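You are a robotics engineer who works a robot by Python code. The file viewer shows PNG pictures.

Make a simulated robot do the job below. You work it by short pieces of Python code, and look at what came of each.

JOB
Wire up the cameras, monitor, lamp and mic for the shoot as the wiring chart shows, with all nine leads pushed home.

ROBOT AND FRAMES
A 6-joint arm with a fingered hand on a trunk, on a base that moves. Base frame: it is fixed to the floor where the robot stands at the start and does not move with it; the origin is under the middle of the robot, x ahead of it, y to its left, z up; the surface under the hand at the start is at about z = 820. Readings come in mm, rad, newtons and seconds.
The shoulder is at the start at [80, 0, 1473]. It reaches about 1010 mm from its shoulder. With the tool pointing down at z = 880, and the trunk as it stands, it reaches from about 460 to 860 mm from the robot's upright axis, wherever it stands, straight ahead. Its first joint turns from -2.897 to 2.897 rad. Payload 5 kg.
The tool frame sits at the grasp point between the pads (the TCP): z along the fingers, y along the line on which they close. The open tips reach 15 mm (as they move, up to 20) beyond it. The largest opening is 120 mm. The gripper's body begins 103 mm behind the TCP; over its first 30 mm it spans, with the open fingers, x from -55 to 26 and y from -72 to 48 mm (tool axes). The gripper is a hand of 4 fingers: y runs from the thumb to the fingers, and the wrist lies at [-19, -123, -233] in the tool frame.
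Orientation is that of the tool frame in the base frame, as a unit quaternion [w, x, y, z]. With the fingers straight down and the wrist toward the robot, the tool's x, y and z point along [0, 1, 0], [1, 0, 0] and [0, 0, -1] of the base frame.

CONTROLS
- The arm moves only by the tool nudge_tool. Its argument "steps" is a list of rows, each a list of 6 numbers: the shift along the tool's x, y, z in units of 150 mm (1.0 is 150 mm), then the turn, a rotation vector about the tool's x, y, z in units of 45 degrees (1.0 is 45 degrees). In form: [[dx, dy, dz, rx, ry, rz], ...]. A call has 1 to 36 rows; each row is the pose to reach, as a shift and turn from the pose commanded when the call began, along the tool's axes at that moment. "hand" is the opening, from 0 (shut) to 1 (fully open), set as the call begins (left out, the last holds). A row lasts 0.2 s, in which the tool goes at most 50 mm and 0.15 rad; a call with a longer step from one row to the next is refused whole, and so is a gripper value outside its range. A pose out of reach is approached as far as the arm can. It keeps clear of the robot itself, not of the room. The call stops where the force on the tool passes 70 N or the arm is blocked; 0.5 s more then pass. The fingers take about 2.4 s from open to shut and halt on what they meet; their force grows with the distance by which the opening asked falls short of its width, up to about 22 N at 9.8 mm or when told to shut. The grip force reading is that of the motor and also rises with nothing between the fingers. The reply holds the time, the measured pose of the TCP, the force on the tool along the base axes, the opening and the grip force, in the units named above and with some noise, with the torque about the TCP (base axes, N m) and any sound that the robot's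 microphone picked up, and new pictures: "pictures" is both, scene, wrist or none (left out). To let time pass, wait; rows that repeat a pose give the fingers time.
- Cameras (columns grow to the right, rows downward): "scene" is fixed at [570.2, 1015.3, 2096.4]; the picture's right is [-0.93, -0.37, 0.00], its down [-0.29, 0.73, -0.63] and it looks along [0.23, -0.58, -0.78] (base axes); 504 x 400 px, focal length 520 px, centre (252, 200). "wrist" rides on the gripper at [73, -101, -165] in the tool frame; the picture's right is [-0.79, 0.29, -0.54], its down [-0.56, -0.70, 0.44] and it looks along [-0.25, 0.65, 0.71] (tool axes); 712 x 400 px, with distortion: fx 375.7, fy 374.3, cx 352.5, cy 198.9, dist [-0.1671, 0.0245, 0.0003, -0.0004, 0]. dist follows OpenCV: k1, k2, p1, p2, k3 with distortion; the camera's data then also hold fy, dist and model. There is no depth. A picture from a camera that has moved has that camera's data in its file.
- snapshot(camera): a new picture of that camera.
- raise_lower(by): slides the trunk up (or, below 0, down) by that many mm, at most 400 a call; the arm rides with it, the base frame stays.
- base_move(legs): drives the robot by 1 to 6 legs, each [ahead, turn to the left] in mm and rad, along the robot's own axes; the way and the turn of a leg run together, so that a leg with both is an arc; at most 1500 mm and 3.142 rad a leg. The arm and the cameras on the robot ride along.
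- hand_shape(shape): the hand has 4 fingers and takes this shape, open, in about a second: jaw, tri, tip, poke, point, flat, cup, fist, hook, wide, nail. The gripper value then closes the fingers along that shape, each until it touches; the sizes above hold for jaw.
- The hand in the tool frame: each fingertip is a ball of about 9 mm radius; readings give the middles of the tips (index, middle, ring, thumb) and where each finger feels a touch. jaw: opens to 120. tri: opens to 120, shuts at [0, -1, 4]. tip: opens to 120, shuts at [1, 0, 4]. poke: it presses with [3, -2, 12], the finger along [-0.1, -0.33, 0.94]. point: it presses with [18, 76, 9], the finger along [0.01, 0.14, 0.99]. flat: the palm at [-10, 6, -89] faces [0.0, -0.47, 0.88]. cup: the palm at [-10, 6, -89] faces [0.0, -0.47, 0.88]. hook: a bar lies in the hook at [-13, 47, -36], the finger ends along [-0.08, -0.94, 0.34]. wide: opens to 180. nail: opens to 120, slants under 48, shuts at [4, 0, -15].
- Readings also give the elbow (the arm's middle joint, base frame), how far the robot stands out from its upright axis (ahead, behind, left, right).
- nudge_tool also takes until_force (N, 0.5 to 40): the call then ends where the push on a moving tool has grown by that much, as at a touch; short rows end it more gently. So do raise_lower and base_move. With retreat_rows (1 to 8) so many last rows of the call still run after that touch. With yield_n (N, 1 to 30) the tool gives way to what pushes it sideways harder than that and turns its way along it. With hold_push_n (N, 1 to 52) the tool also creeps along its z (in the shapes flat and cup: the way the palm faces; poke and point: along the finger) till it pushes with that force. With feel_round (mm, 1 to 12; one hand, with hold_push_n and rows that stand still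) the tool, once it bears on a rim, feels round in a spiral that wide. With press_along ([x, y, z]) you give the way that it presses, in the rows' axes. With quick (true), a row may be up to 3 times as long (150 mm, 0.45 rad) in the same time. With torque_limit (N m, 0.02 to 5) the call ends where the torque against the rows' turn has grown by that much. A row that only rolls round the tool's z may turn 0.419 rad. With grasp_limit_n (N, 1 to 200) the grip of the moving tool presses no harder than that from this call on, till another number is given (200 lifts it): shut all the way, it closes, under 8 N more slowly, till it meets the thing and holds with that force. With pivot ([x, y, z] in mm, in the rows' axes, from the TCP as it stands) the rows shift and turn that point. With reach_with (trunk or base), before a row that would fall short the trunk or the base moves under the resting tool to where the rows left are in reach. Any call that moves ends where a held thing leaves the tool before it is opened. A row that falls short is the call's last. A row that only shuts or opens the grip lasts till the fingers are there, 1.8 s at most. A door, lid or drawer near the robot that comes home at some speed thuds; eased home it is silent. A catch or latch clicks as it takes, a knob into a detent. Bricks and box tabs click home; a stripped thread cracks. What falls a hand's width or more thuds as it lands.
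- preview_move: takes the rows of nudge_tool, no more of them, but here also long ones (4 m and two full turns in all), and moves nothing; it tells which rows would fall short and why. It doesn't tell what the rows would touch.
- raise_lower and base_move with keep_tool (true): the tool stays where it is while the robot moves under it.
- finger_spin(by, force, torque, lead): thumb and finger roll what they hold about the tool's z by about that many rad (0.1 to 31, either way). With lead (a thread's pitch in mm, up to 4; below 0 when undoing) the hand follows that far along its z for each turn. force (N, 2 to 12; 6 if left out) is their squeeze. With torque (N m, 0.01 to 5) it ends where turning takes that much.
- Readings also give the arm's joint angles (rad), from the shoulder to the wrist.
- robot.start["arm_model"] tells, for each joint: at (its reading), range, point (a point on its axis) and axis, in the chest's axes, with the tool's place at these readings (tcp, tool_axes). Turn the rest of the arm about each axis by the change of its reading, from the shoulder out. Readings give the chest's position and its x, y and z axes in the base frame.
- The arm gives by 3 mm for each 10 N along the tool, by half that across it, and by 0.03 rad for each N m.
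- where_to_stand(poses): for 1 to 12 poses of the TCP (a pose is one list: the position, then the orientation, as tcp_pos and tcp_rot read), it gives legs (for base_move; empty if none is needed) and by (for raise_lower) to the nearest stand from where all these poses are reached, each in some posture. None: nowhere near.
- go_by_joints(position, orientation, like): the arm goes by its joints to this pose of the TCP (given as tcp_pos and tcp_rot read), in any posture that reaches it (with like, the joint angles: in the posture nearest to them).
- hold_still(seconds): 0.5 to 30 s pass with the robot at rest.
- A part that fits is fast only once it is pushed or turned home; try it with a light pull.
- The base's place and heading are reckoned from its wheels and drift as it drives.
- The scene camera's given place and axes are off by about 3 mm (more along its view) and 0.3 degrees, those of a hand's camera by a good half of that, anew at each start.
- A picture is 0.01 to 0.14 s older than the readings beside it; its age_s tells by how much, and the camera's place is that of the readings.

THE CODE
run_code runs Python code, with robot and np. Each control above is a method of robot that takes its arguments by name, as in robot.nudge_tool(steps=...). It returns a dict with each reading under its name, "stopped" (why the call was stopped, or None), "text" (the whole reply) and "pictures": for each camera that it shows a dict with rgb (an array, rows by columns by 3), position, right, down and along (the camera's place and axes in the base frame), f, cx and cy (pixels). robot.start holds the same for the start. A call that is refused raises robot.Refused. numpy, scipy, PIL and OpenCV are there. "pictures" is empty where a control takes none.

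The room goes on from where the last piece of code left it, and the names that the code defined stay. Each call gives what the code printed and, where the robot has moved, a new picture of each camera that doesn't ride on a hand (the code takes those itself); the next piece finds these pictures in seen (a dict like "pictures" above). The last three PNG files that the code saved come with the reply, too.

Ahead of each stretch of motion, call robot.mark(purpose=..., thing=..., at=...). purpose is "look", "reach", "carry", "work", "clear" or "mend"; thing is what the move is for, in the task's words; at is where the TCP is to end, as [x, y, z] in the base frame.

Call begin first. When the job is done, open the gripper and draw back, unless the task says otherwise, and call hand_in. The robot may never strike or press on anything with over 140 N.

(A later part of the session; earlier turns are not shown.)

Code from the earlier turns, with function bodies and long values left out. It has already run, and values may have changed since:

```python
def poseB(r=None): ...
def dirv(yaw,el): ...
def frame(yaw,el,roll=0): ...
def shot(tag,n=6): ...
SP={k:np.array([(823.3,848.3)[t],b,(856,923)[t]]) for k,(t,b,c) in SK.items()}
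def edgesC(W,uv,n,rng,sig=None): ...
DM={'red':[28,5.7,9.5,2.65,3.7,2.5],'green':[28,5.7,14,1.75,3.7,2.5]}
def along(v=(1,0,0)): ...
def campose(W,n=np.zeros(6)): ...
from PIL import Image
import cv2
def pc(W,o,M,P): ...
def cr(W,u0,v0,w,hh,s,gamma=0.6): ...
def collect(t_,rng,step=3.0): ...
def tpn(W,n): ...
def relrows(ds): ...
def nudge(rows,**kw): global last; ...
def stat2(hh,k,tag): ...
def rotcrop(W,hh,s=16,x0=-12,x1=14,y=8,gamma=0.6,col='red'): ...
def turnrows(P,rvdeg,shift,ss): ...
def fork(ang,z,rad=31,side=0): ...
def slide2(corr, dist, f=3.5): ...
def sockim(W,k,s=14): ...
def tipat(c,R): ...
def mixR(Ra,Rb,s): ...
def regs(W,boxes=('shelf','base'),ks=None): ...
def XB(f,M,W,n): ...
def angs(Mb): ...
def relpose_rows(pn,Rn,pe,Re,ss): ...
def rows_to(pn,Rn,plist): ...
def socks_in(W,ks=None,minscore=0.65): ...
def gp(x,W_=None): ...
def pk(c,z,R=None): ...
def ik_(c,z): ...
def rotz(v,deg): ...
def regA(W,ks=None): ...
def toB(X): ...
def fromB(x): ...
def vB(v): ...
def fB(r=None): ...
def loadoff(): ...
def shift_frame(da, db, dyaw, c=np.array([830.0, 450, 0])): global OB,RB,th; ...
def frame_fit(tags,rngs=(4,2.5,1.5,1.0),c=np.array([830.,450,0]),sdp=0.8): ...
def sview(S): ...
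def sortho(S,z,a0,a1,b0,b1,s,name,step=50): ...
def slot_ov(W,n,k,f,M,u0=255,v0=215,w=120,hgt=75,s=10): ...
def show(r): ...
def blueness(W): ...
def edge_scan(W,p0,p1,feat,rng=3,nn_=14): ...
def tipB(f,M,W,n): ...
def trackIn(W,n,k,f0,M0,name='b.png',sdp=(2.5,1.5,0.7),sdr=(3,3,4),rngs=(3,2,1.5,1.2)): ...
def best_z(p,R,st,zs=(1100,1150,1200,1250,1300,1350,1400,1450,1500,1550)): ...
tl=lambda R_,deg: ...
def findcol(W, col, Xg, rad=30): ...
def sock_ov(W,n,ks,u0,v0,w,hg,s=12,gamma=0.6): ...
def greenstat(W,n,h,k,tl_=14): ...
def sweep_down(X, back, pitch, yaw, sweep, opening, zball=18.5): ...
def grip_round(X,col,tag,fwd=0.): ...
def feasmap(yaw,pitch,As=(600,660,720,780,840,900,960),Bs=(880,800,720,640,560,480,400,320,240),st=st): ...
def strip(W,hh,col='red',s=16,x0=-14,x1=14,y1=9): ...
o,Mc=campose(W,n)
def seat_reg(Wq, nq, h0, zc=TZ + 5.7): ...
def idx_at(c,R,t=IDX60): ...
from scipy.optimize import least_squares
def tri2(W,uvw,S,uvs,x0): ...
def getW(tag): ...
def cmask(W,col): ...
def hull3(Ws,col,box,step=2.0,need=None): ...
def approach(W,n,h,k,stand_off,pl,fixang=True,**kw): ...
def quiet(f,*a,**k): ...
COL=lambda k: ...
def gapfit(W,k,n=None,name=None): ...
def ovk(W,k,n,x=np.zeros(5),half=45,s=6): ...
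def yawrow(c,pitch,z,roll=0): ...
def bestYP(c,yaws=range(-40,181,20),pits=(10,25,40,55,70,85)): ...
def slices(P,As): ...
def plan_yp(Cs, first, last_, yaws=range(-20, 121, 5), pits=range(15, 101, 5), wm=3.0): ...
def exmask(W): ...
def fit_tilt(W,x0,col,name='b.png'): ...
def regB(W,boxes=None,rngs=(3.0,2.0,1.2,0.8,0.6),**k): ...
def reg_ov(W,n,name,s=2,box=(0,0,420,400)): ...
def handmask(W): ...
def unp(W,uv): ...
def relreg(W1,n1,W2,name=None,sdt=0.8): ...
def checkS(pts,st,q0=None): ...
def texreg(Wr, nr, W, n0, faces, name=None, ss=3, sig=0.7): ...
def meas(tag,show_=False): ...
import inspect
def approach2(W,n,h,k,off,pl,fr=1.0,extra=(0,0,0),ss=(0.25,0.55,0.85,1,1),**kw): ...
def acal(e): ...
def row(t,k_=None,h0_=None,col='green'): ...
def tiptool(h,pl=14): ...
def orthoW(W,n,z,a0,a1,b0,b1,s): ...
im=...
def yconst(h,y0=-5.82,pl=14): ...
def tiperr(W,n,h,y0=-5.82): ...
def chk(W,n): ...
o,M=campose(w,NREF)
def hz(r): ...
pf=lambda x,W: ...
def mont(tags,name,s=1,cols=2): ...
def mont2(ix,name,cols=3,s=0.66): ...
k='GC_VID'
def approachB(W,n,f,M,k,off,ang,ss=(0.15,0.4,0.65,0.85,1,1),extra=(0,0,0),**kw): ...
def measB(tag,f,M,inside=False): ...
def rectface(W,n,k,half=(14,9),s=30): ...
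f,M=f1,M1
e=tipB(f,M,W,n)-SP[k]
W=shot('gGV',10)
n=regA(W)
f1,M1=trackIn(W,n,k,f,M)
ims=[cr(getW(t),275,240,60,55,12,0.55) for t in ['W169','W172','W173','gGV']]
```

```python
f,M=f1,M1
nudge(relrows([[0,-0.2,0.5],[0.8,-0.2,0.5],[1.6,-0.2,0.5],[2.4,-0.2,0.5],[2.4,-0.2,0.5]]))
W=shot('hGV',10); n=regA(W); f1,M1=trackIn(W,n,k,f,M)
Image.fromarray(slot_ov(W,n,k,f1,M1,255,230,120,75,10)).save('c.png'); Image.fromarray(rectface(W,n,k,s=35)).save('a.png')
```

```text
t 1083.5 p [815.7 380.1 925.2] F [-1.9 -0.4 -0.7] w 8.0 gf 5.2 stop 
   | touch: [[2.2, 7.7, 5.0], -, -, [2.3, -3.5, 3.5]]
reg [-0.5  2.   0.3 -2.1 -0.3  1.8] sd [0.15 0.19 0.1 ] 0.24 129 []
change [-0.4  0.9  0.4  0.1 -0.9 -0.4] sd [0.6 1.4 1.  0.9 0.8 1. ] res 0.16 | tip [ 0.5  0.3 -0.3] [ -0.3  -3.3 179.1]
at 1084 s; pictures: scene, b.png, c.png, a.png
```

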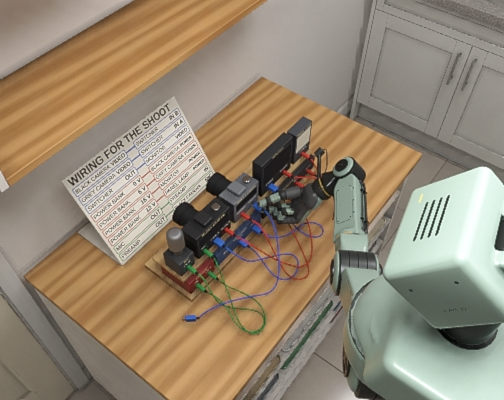

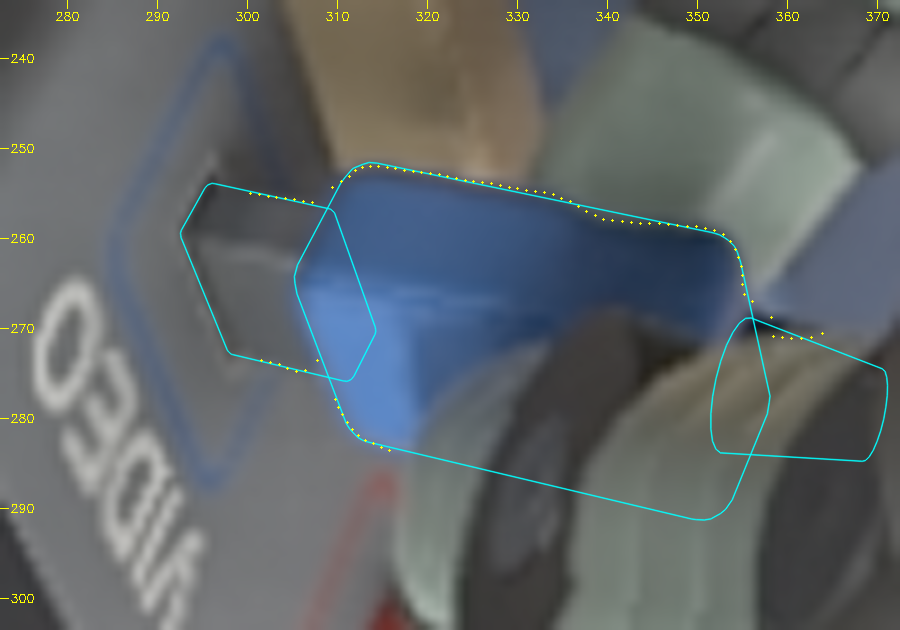

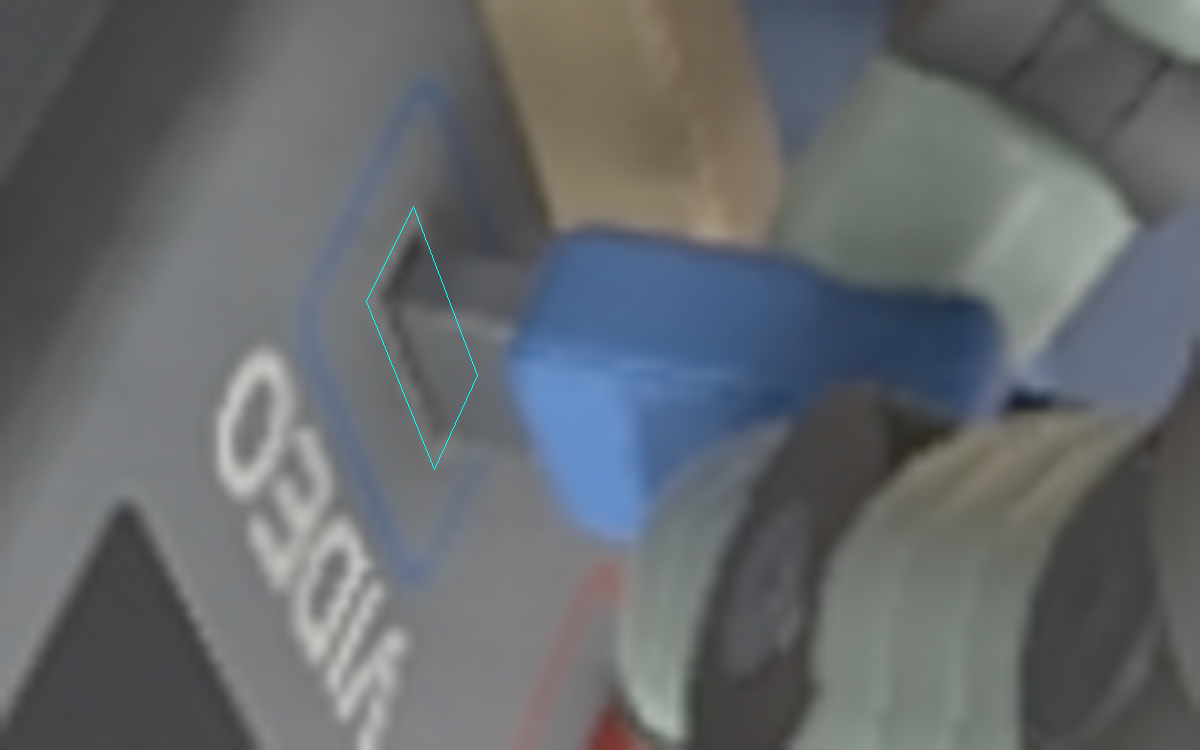

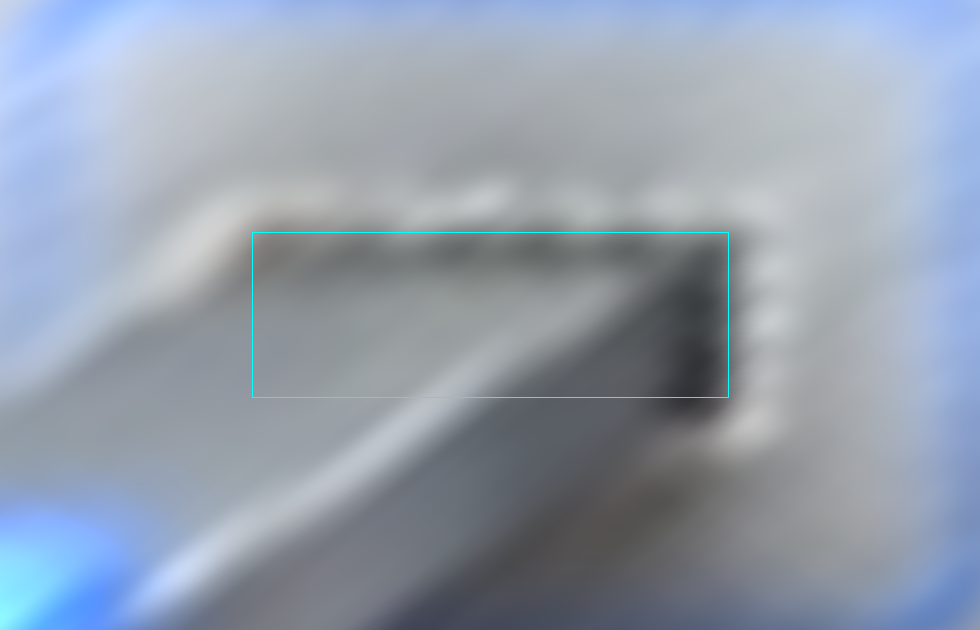

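```python
p,R=poseB(); piv=f1+9.5*M1[:,0]
def rrow(dp,rv): return list(map(float,np.r_[R.T@np.array(dp,float)/150,R.T@np.array(rv,float)/45]))
rows=[rrow([0,-0.3*s,1.0*s],[0,-4.0*s,0]) for s in (0.15,0.3,0.45,0.6,0.75,0.9,1,1,1)]
nudge(rows,pivot=[float(x) for x in piv],hold_push_n=2.5,press_along=along(),hand=0,grasp_limit_n=12)
W=shot('iGV',10); n=regA(W); f1,M1=trackIn(W,n,k,f,M)
Image.fromarray(slot_ov(W,n,k,f1,M1,255,230,120,75,10)).save('c.png'); Image.fromarray(rectface(W,n,k,s=35)).save('a.png')
```

```text
t 1085.8 p [817.1 379.7 924.8] F [-2.6  0.5 -0.8] w 6.4 gf 12.1 stop 
   | mean F [-2.7 -0.1 -1.4]
   | touch: [[2.2, 7.7, 4.6], -, -, [1.4, -4.2, 3.3]]
reg [-0.6  1.7 -0.8 -4.6  0.1  0.8] sd [0.15 0.18 0.09] 0.25 126 []
change [-1.   1.1  0.1  0.3 -2.4  0.3] sd [0.3 0.6 0.4 0.9 0.7 0.9] res 0.26 | tip [ 1.2 -0.8  0. ] [ -0.9  -1.  179.4]
at 1086 s; pictures: scene, b.png, c.png, a.png
```

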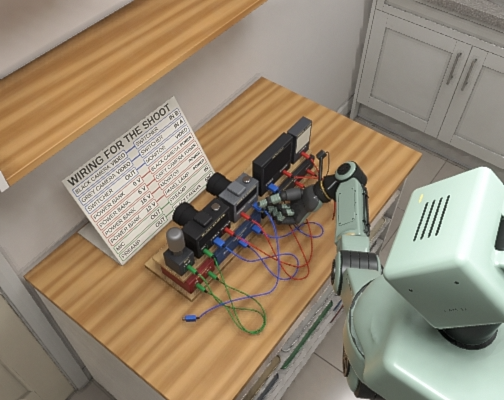

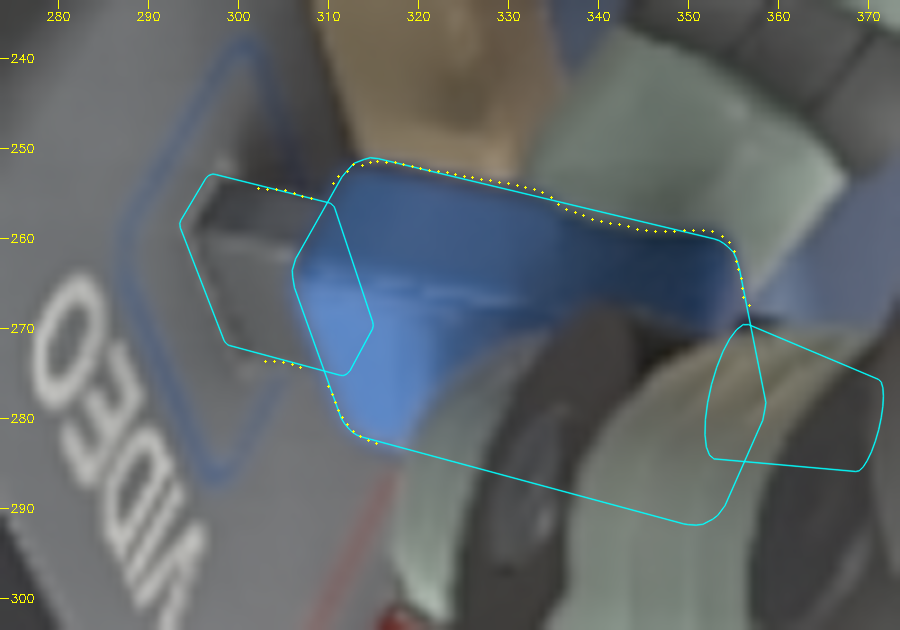

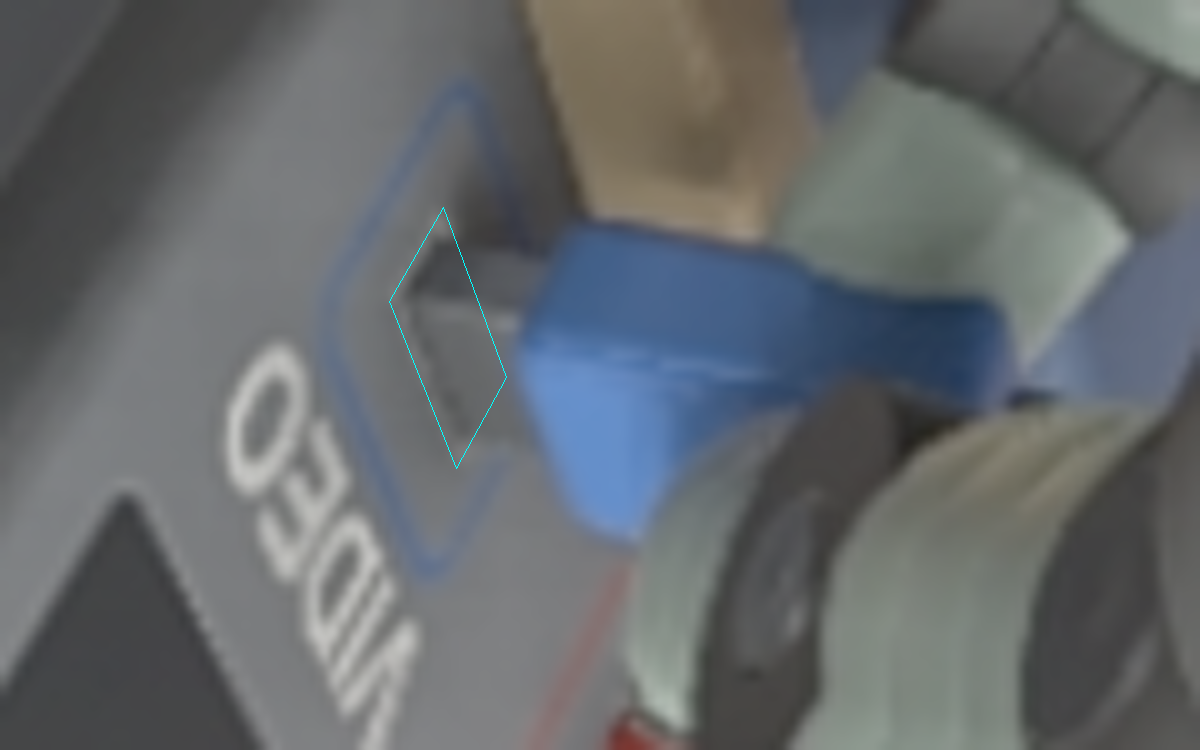

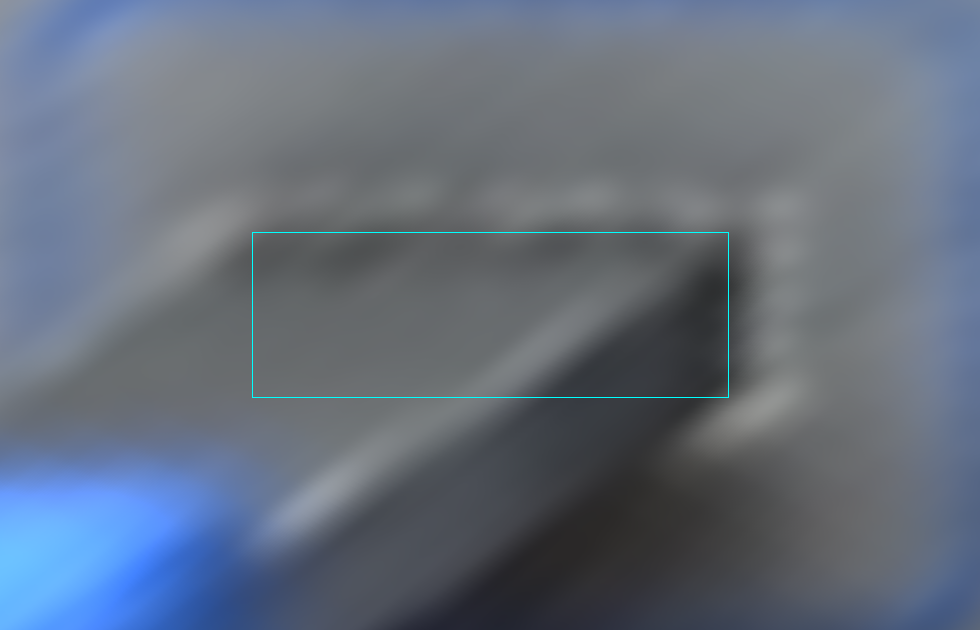

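```python
f,M=f1,M1
nudge(relrows([[0,0.2,-0.3],[0,0.4,-0.5]]+[[0,0.4,-0.5]]*5),hold_push_n=9,press_along=along(),hand=0,grasp_limit_n=14)
W=shot('jGV',10); n=regA(W); f1,M1=trackIn(W,n,k,f,M)
Image.fromarray(slot_ov(W,n,k,f1,M1,255,230,120,75,10)).save('c.png')
```

```text
t 1087.4 p [818.6 379.5 923.2] F [-7.1 -2.2 -2.1] w 6.2 gf 13.9 stop 
   | mean F [-6.5 -0.7 -1.3]
   | touch: [[3.6, 8.1, 4.5], -, -, [1.1, -4.1, 3.8]]
reg [-0.3  1.1 -0.4 -2.7 -1.2  1.1] sd [0.16 0.2  0.11] 0.24 113 []
change [-0.6 -0.  -0.  -0.9  2.4 -0.8] sd [0.2 0.3 0.2 1.4 0.8 1. ] res 0.3 | tip [ 2.3 -1.3 -0. ] [ -0.1   1.3 178.7]
at 1087 s; pictures: scene, b.png, c.png
```

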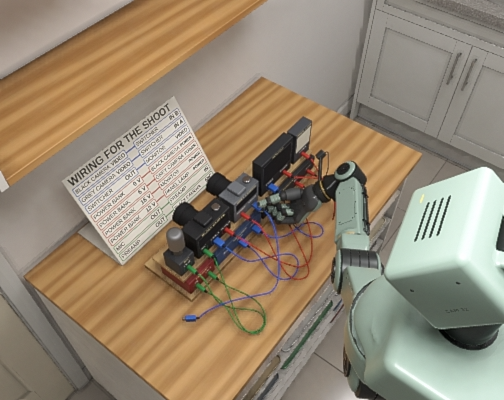

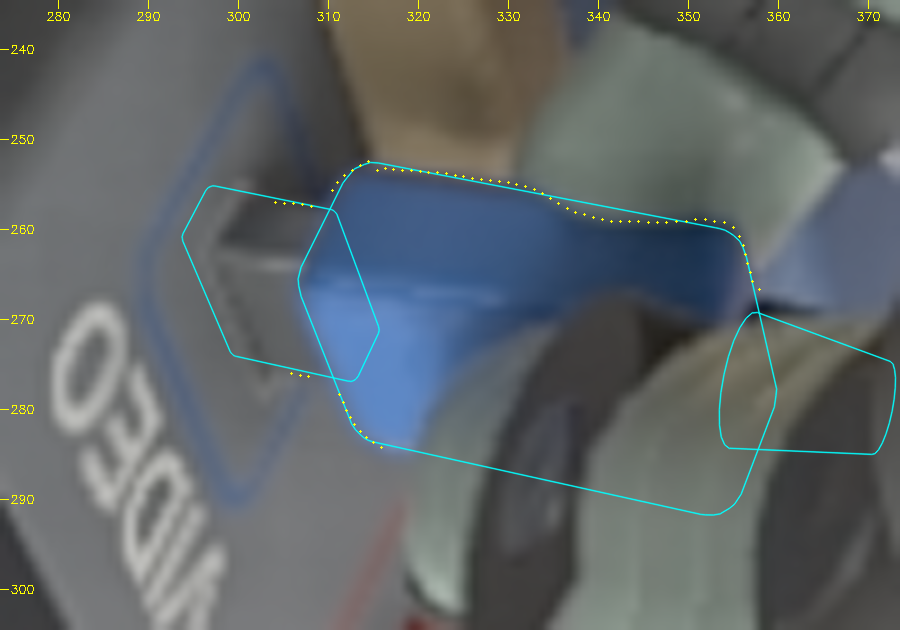

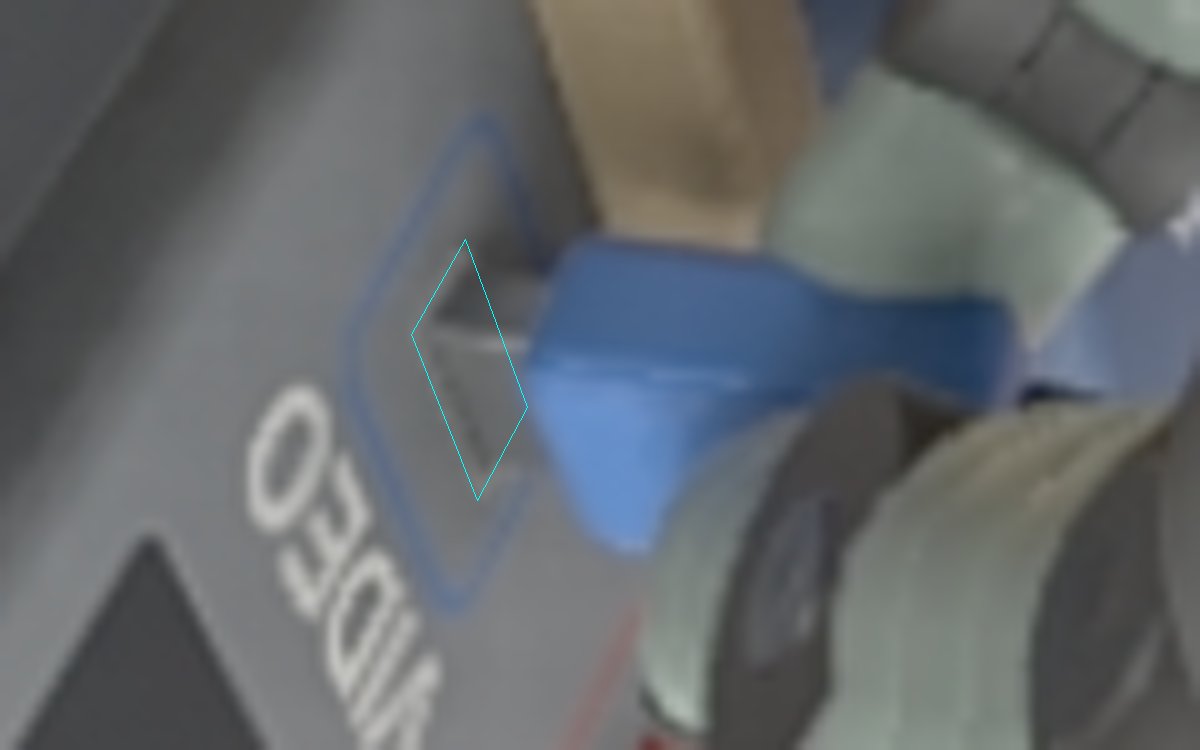

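```python
f,M=f1,M1
nudge(relrows([[0,0.3,0],[0,0.7,0],[0,1.0,0]]+[[0,1.0,0]]*7),hold_push_n=17,press_along=along(),hand=0,grasp_limit_n=17)
W=shot('kGV',10); n=regA(W); f1,M1=trackIn(W,n,k,f,M)
Image.fromarray(slot_ov(W,n,k,f1,M1,265,230,120,75,10)).save('c.png')
```

```text
t 1089.6 p [821.3 379.6 923.8] F [-16.7  -0.5  -3.8] w 7.6 gf 16.4 stop 
   | mean F [-15.   -1.8  -3. ]
   | touch: [[4.2, 8.9, 4.9], -, -, [1.2, -3.1, 1.6]]
reg [-0.1  0.8 -1.1 -2.1 -2.1  2.5] sd [0.17 0.22 0.13] 0.25 103 []
change [-1.5  0.9  0.2 -1.3 -0.3 -1.3] sd [0.4 0.9 0.6 1.9 0.9 1.6] res 0.44 | tip [ 3.6 -1.6 -0.6] [  1.3   0.8 177.6]
at 1090 s; pictures: scene, b.png, c.png
```

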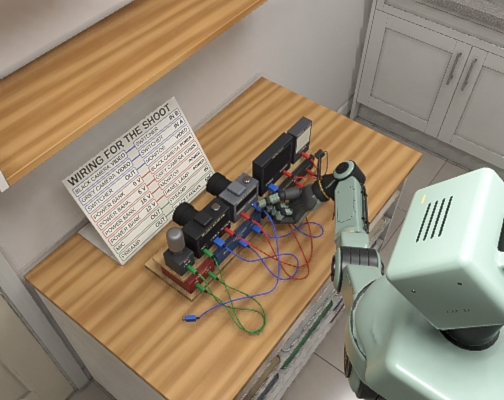

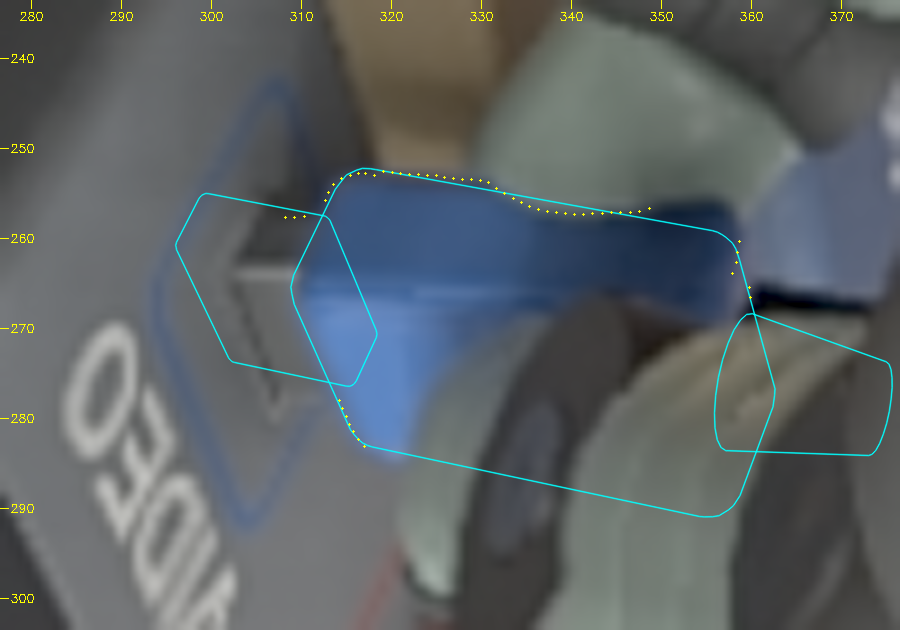

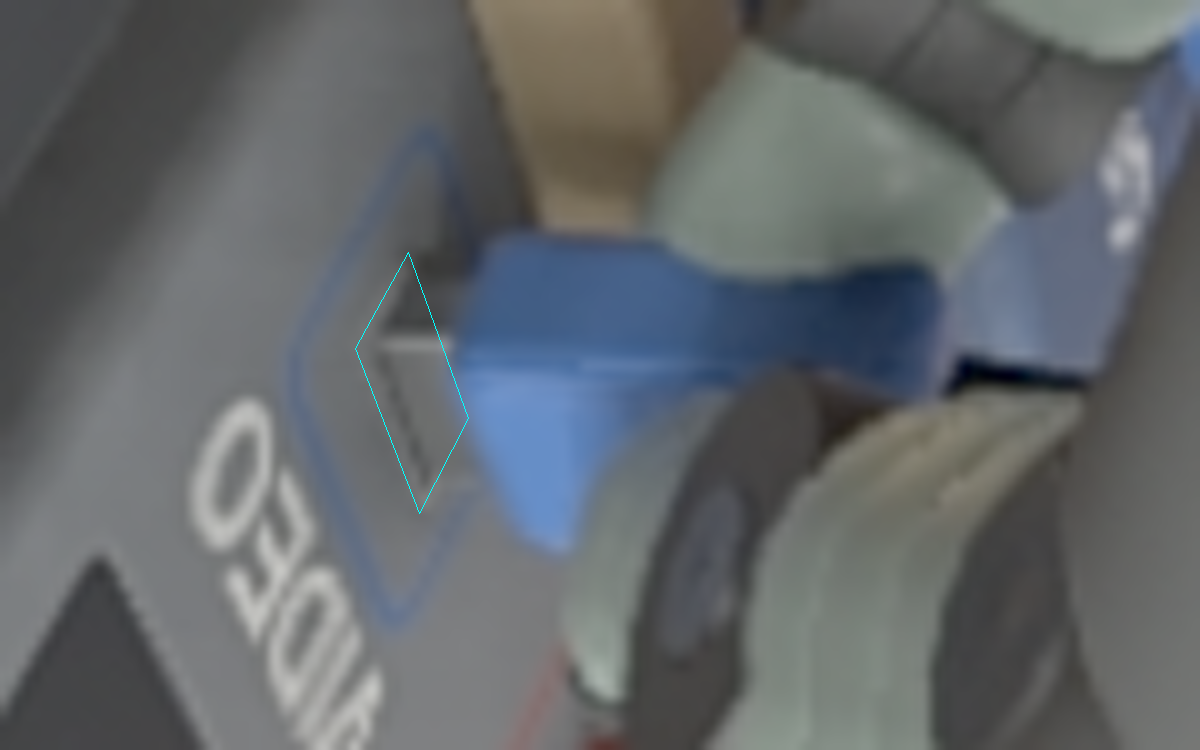

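```python
nudge(relrows([[0,0.3,0.7],[0,0.6,1.4],[0,0.8,2.1]]+[[0,0.8,2.1]]*5),hold_push_n=18,press_along=along(),hand=0,grasp_limit_n=17)
W=shot('lGV',10); n=regA(W); f1,M1=trackIn(W,n,k,f,M)
Image.fromarray(slot_ov(W,n,k,f1,M1,265,230,120,75,10)).save('c.png')
```

```text
t 1091.4 p [825.2 380.5 924.9] F [-17.2  -4.5  -4.1] w 7.6 gf 16.9 stop 
   | mean F [-15.2  -3.9  -4. ]
   | touch: [[4.9, 9.6, 4.6], -, -, [-0.9, -2.1, 1.5]]
reg [-1.4  0.1 -0.9 -3.  -0.8  1.7] sd [0.17 0.22 0.12] 0.26 102 []
change [-3.2  0.7  0.2 -1.2 -3.1 -0.8] sd [0.5 1.1 0.7 1.8 1.2 1.5] res 0.34 | tip [ 4.7 -1.5 -0.7] [  0.5  -1.9 177.7]
at 1091 s; pictures: scene, b.png, c.png
```

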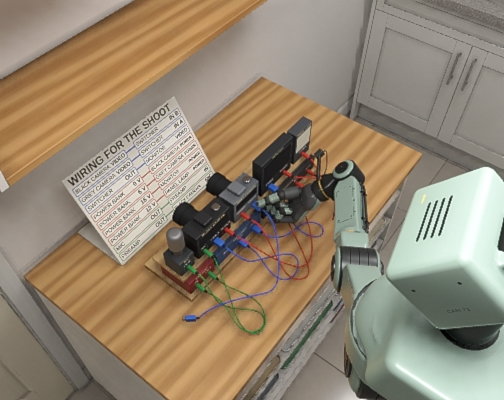

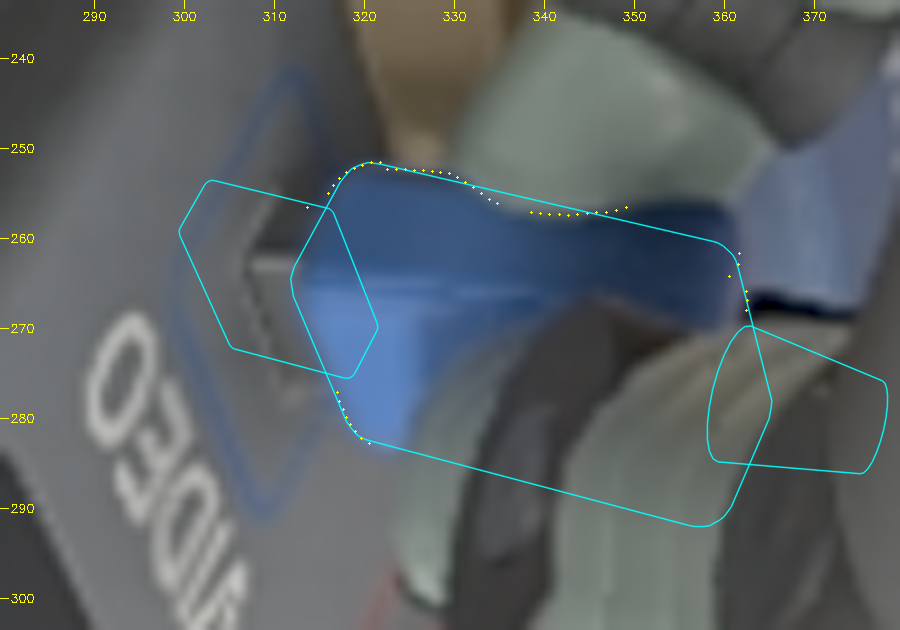

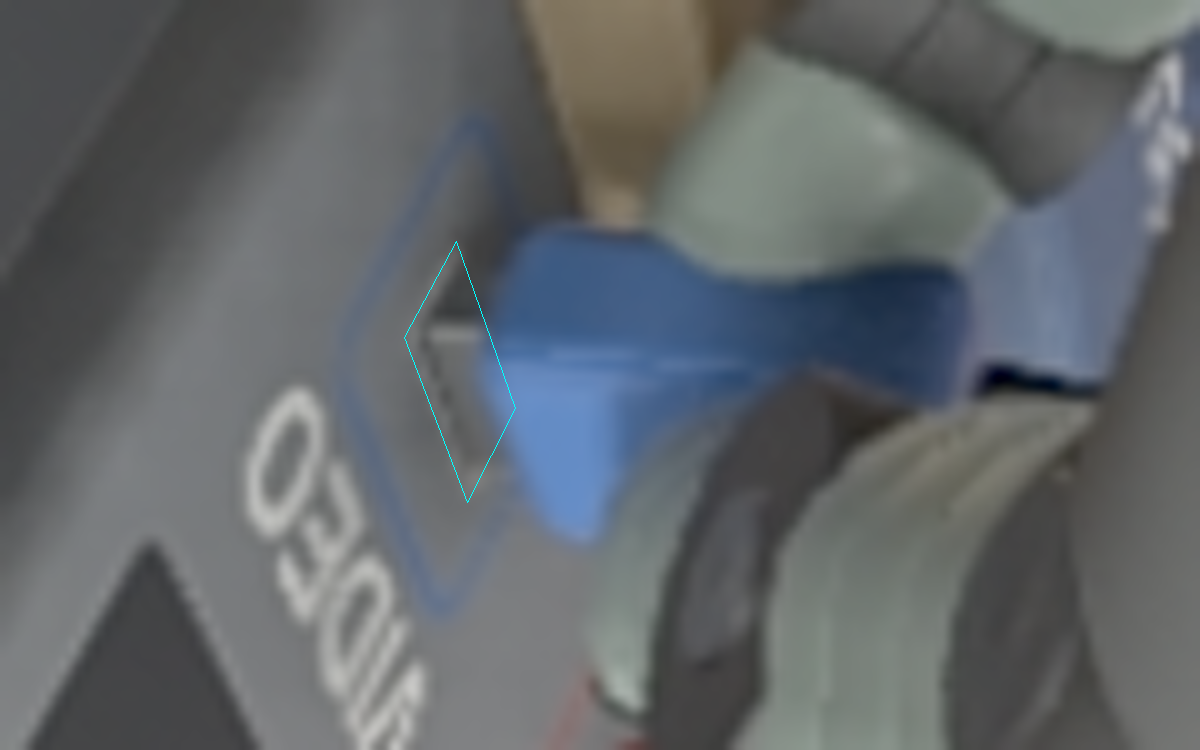

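```python
nudge(relrows([[0,0,0]]*7),hold_push_n=22,press_along=along(),hand=0,grasp_limit_n=22)
W=shot('mGV',10); n=regA(W); f1,M1=trackIn(W,n,k,f1,M1)
Image.fromarray(slot_ov(W,n,k,f1,M1,265,230,120,75,10)).save('c.png')
```

```text
t 1093.0 p [824.4 379.  925.7] F [-21.9  -4.   -2.7] w 6.9 gf 21.5 stop 
   | mean F [-19.8  -3.8  -3. ]
   | touch: [[3.9, 9.9, 5.0], -, -, [-1.5, -2.1, 2.4]]
reg [ 0.4  1.2 -1.3 -2.1 -1.4  2.1] sd [0.17 0.23 0.12] 0.24 102 []
change [-0.9  0.1  0.  -0.5 -1.  -2.5] sd [0.3 0.4 0.2 1.3 1.1 1.8] res 0.49 | tip [ 4.7 -0.9 -1. ] [  3.1  -3.2 177.4]
at 1093 s; pictures: scene, b.png, c.png
```

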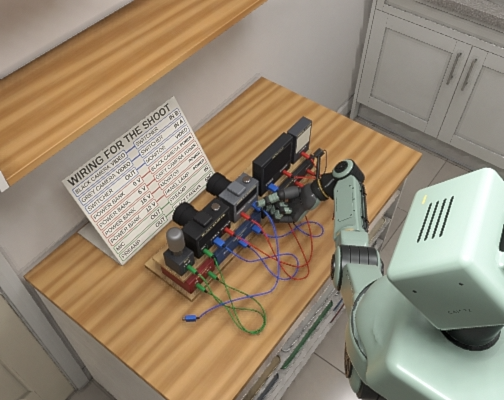

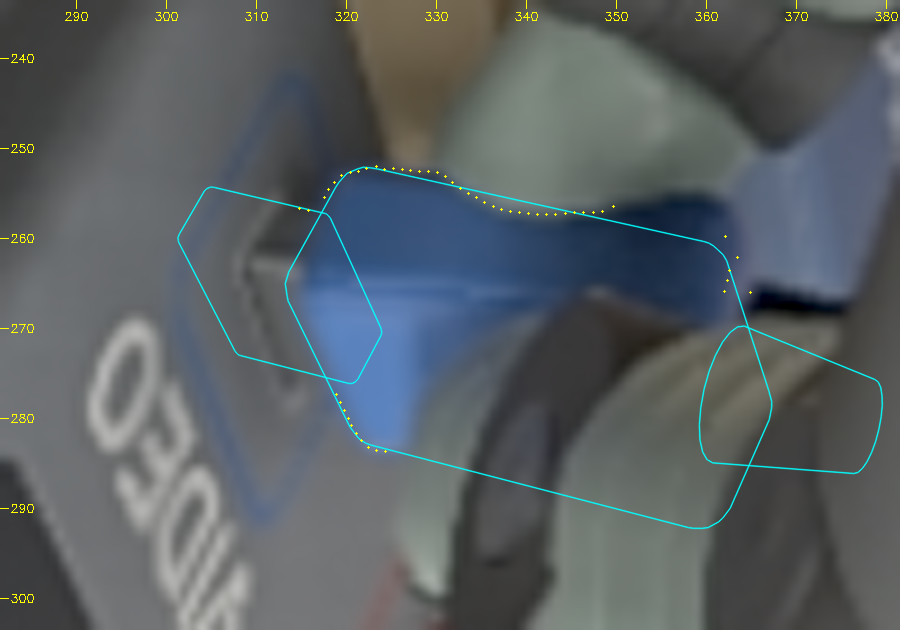

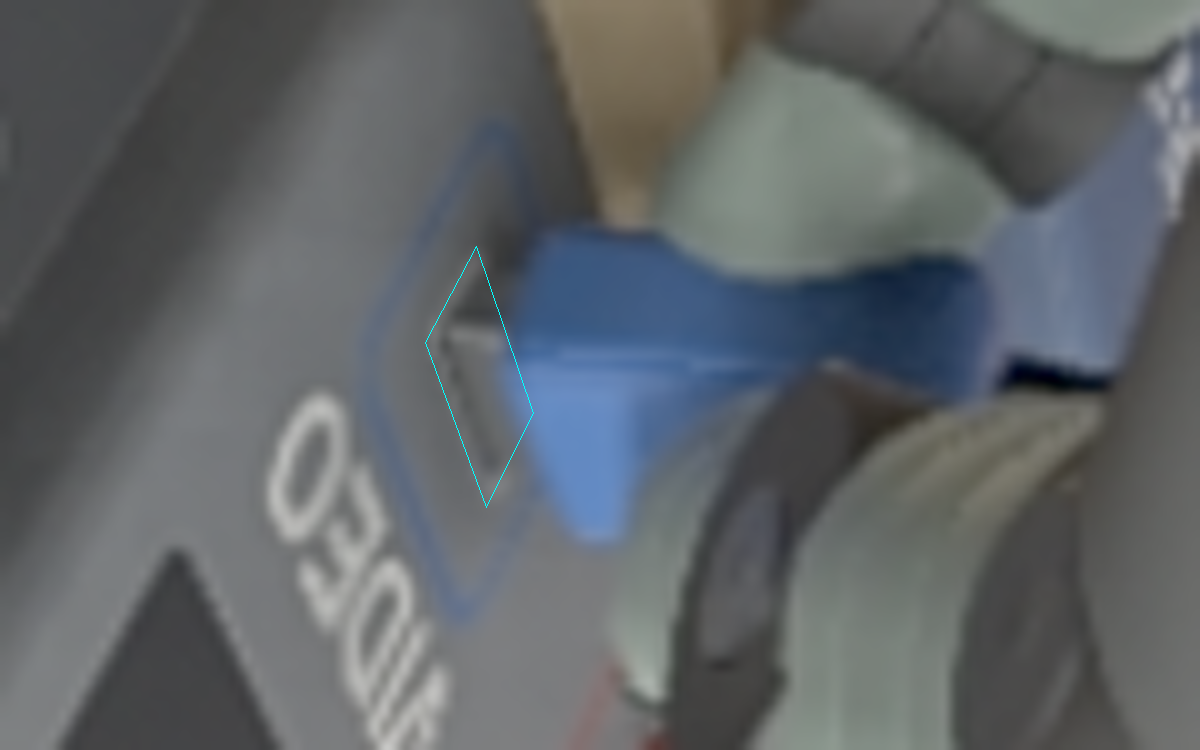

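```python
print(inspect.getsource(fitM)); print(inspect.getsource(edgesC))
im=cr(W,300,240,75,55,18,0.55).copy(); o,Mc=campose(W,n)
def drawbox(im,X,u0,v0,s,col):
    L,w,hh=27.3,18.8,11.2; r=0.65; F=frame(*X[3:]); 
    C=np.array([[x_,y_,z_] for x_ in (0,-L) for y_ in (-w/2+r,w/2-r) for z_ in (-hh/2+r,hh/2-r)]); P=np.array(X[:3])+C@F.T; uv=(pc(W,o,Mc,P)-[u0,v0]+.5)*s
    for i in range(8):
        for j in range(i):
            if bin(i^j).count('1')==1: cv2.line(im,tuple(uv[i].astype(int)),tuple(uv[j].astype(int)),col,1)
for yw_,el_,col in ((0,0,(0,255,255)),(7,0,(255,255,0)),(0,5,(255,0,255))):
    drawbox(im,np.r_[SP[k]-4.3*dirv(yw_,el_),yw_,el_,0],300,240,18,col)
Image.fromarray(im).save('a.png')
```

```text
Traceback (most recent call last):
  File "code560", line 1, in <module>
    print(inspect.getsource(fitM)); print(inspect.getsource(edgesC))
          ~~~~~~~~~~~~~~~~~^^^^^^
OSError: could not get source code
at 1093 s; pictures: none, as the robot has not moved
```

```python
def edgefit(W,n,k,x0,name='a.png',u0=300,v0=240):
    o,Mc=campose(W,n); L,w,hh,r,tl_,tw,th=DM['blue']
    im=W['f32']; bl=(im[...,2]-(im[...,0]+im[...,1])/2)/(im.sum(2)+1); lum=im.mean(2)
    from scipy.ndimage import map_coordinates as mc
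    def X_of(x): # gap, yaw, el, roll, db, dz
        F=frame(x[1],x[2],x[3]); return SP[k]+[0,x[4],x[5]]-x[0]*F[:,0],F
    c=0.65
    # edges in the plug frame: (start,end,kind,parameter ranges)
    E=[((0,-w/2+c,-hh/2+c),(-L,-w/2+c,-hh/2+c),'s',[(0.06,0.2),(0.84,0.93)]),
       ((0,-w/2+c,hh/2-c),(-L,-w/2+c,hh/2-c),'c',[(0.05,0.28)]),
       ((0,-w/2,hh/2),(0,w/2,hh/2),'s',[(0.2,0.8)]),
       ((0,-w/2,-hh/2),(0,-w/2,hh/2),'s',[(0.25,0.75)])]
    x=np.array(x0,float)
    for rng in (3,2,1.5):
        t0,F=X_of(x); pts=[]
        for A,B,kind,rs in E:
            A=np.array(A,float);B=np.array(B,float)
            for a_,b_ in rs:
                for t in np.linspace(a_,b_,6):
                    P=A+(B-A)*t; uv=pc(W,o,Mc,np.array([t0+F@P,t0+F@(P+(B-A)*0.02)])); d=uv[1]-uv[0]; nn=np.array([-d[1],d[0]])/np.linalg.norm(d)
                    ss=np.arange(-rng-1,rng+1.01,0.1); pr=mc(bl if kind=='s' else lum,[uv[0,1]+ss*nn[1],uv[0,0]+ss*nn[0]],order=3); g=np.abs(np.gradient(pr))[10:-10]; i=g.argmax()
                    pts.append((P,uv[0]+ss[10+i]*nn,nn))
        def res(x):
            t0,F=X_of(x); uv=pc(W,o,Mc,np.array([t0+F@p_[0] for p_ in pts])); return np.r_[[(u-p_[1])@p_[2]/0.3 for u,p_ in zip(uv,pts)],x[3]/2,x[4]/0.3,x[5]/0.3]
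        s=least_squares(res,x,loss='soft_l1'); x=s.x
    sd=np.sqrt(np.diag(np.linalg.inv(s.jac.T@s.jac))); print('gap,yaw,el,roll,db,dz',x.round(1),'sd',sd.round(1),'res',np.abs(s.fun[:-3]).mean().round(2)*0.3)
    S_=18; out=cr(W,u0,v0,75,55,S_,0.55).copy(); t0,F=X_of(x)
    for A,B,_,_ in E:
        uv=(pc(W,o,Mc,np.array([t0+F@np.array(A),t0+F@np.array(B)]))-[u0,v0]+.5)*S_; cv2.line(out,tuple(int(v) for v in uv[0]),tuple(int(v) for v in uv[1]),(0,255,255),1)
    for p_ in pts: cv2.circle(out,tuple(int(v) for v in (p_[1]-[u0,v0]+.5)*S_),2,(255,255,0),-1)
    if name: Image.fromarray(out).save(name)
    return x
for t,g,nm in (('dGV',9.5,'b.png'),('iGV',8,None),('jGV',7,None),('kGV',5.5,None),('lGV',4.5,None),('mGV',4.5,'a.png')):
    w=getW(t); print(t,end=' '); edgefit(w,quiet(regA,w),k,[g,0 if g>7.5 else 3,0 if g>7.5 else 2,0,0,0],nm,u0=290 if t=='dGV' else 300)
```

```text
dGV gap,yaw,el,roll,db,dz [10.3 -1.2  0.6  0.5  0.   0. ] sd [0.4 1.6 1.3 0.8 0.3 0.2] res 0.222
iGV gap,yaw,el,roll,db,dz [ 8.9  0.2 -0.6  0.8  0.1  0.1] sd [0.5 1.9 1.3 1.  0.3 0.2] res 0.198
jGV gap,yaw,el,roll,db,dz [8.2 2.7 1.1 1.1 0.  0.1] sd [0.4 1.7 1.2 0.9 0.3 0.2] res 0.177
kGV gap,yaw,el,roll,db,dz [ 6.7  4.6  4.   1.1 -0.1 -0.2] sd [0.4 1.6 1.2 0.9 0.3 0.3] res 0.315
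lGV gap,yaw,el,roll,db,dz [ 5.4  5.2  2.   1.   0.  -0.1] sd [0.4 1.7 1.3 0.9 0.3 0.2] res 0.297
mGV gap,yaw,el,roll,db,dz [ 5.1  3.9  4.3 -0.2 -0.1 -0.3] sd [0.4 1.7 1.2 0.9 0.3 0.3] res 0.219
at 1093 s; pictures: b.png, a.png
```

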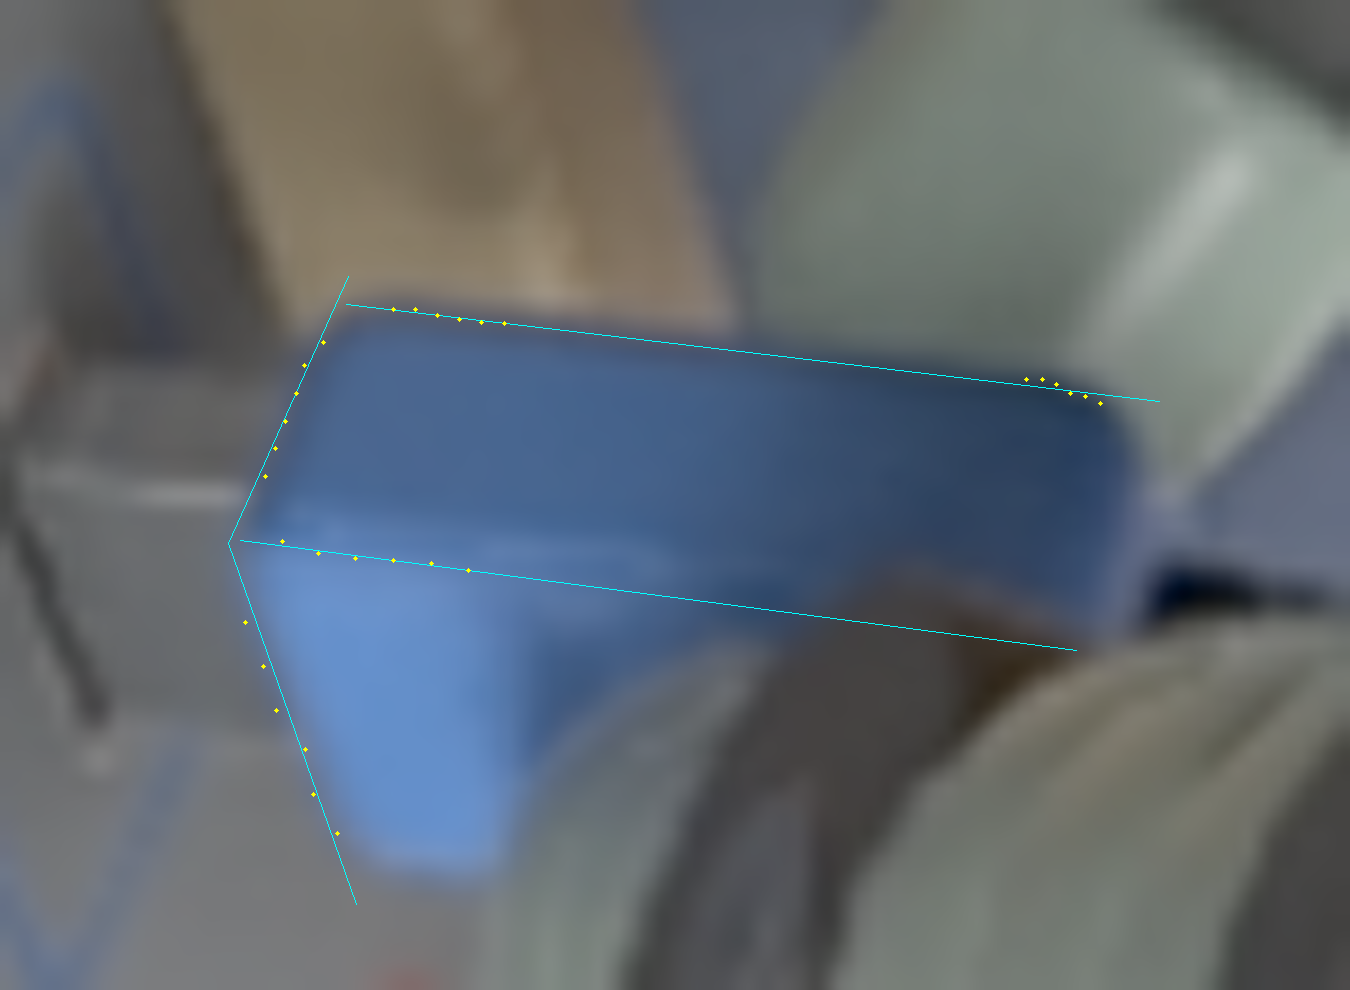

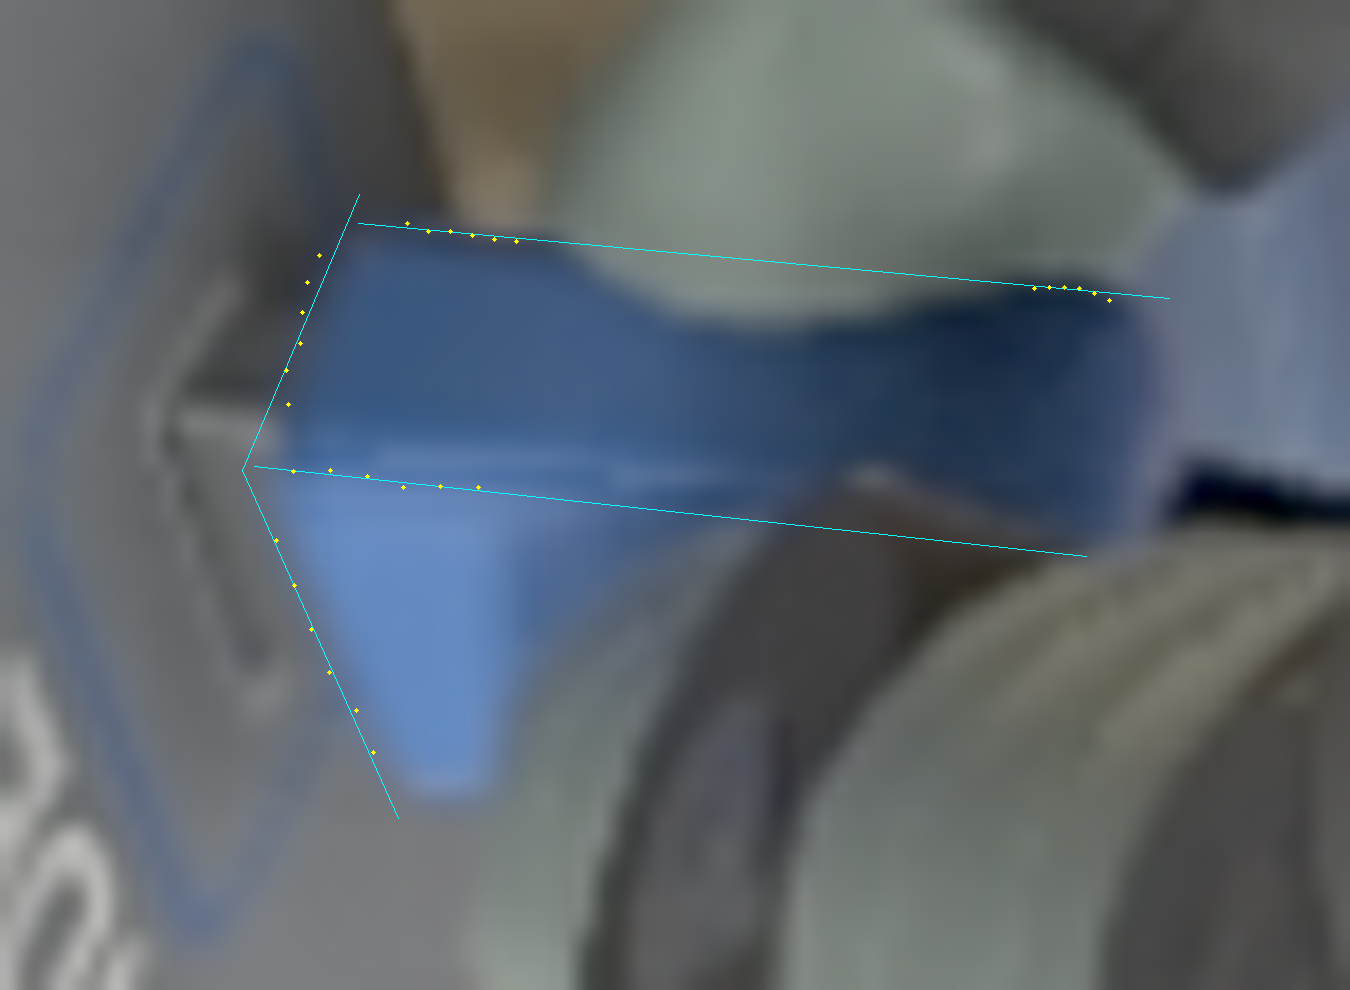

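```python
nudge(relrows([[0,0.7,0.3],[0,1.4,0.7],[0,2.1,1.0],[0,2.8,1.3]]+[[0,2.8,1.3]]*4),hold_push_n=21,press_along=along(),hand=0,grasp_limit_n=22)
W=shot('nGV',10); n=regA(W); edgefit(W,n,k,[3,2,2,0,0,0])
Image.fromarray(slot_ov(W,n,k,f1,M1,265,230,120,75,10)).save('c.png')
```

```text
t 1094.8 p [825.8 379.1 924.9] F [-20.3  -7.   -5.6] w 7.0 gf 22.0 stop 
   | mean F [-20.1  -6.8  -5.1]
   | touch: [[3.6, 10.5, 6.0], -, -, [-1.6, -1.2, 1.7]]
reg [-0.9  1.6 -0.1 -2.8 -1.3  2.4] sd [0.17 0.23 0.12] 0.24 104 []
gap,yaw,el,roll,db,dz [ 4.6  1.9  4.2  0.1 -0.2 -0.4] sd [0.4 1.6 1.2 0.9 0.3 0.3] res 0.237
at 1095 s; pictures: scene, a.png, c.png
```

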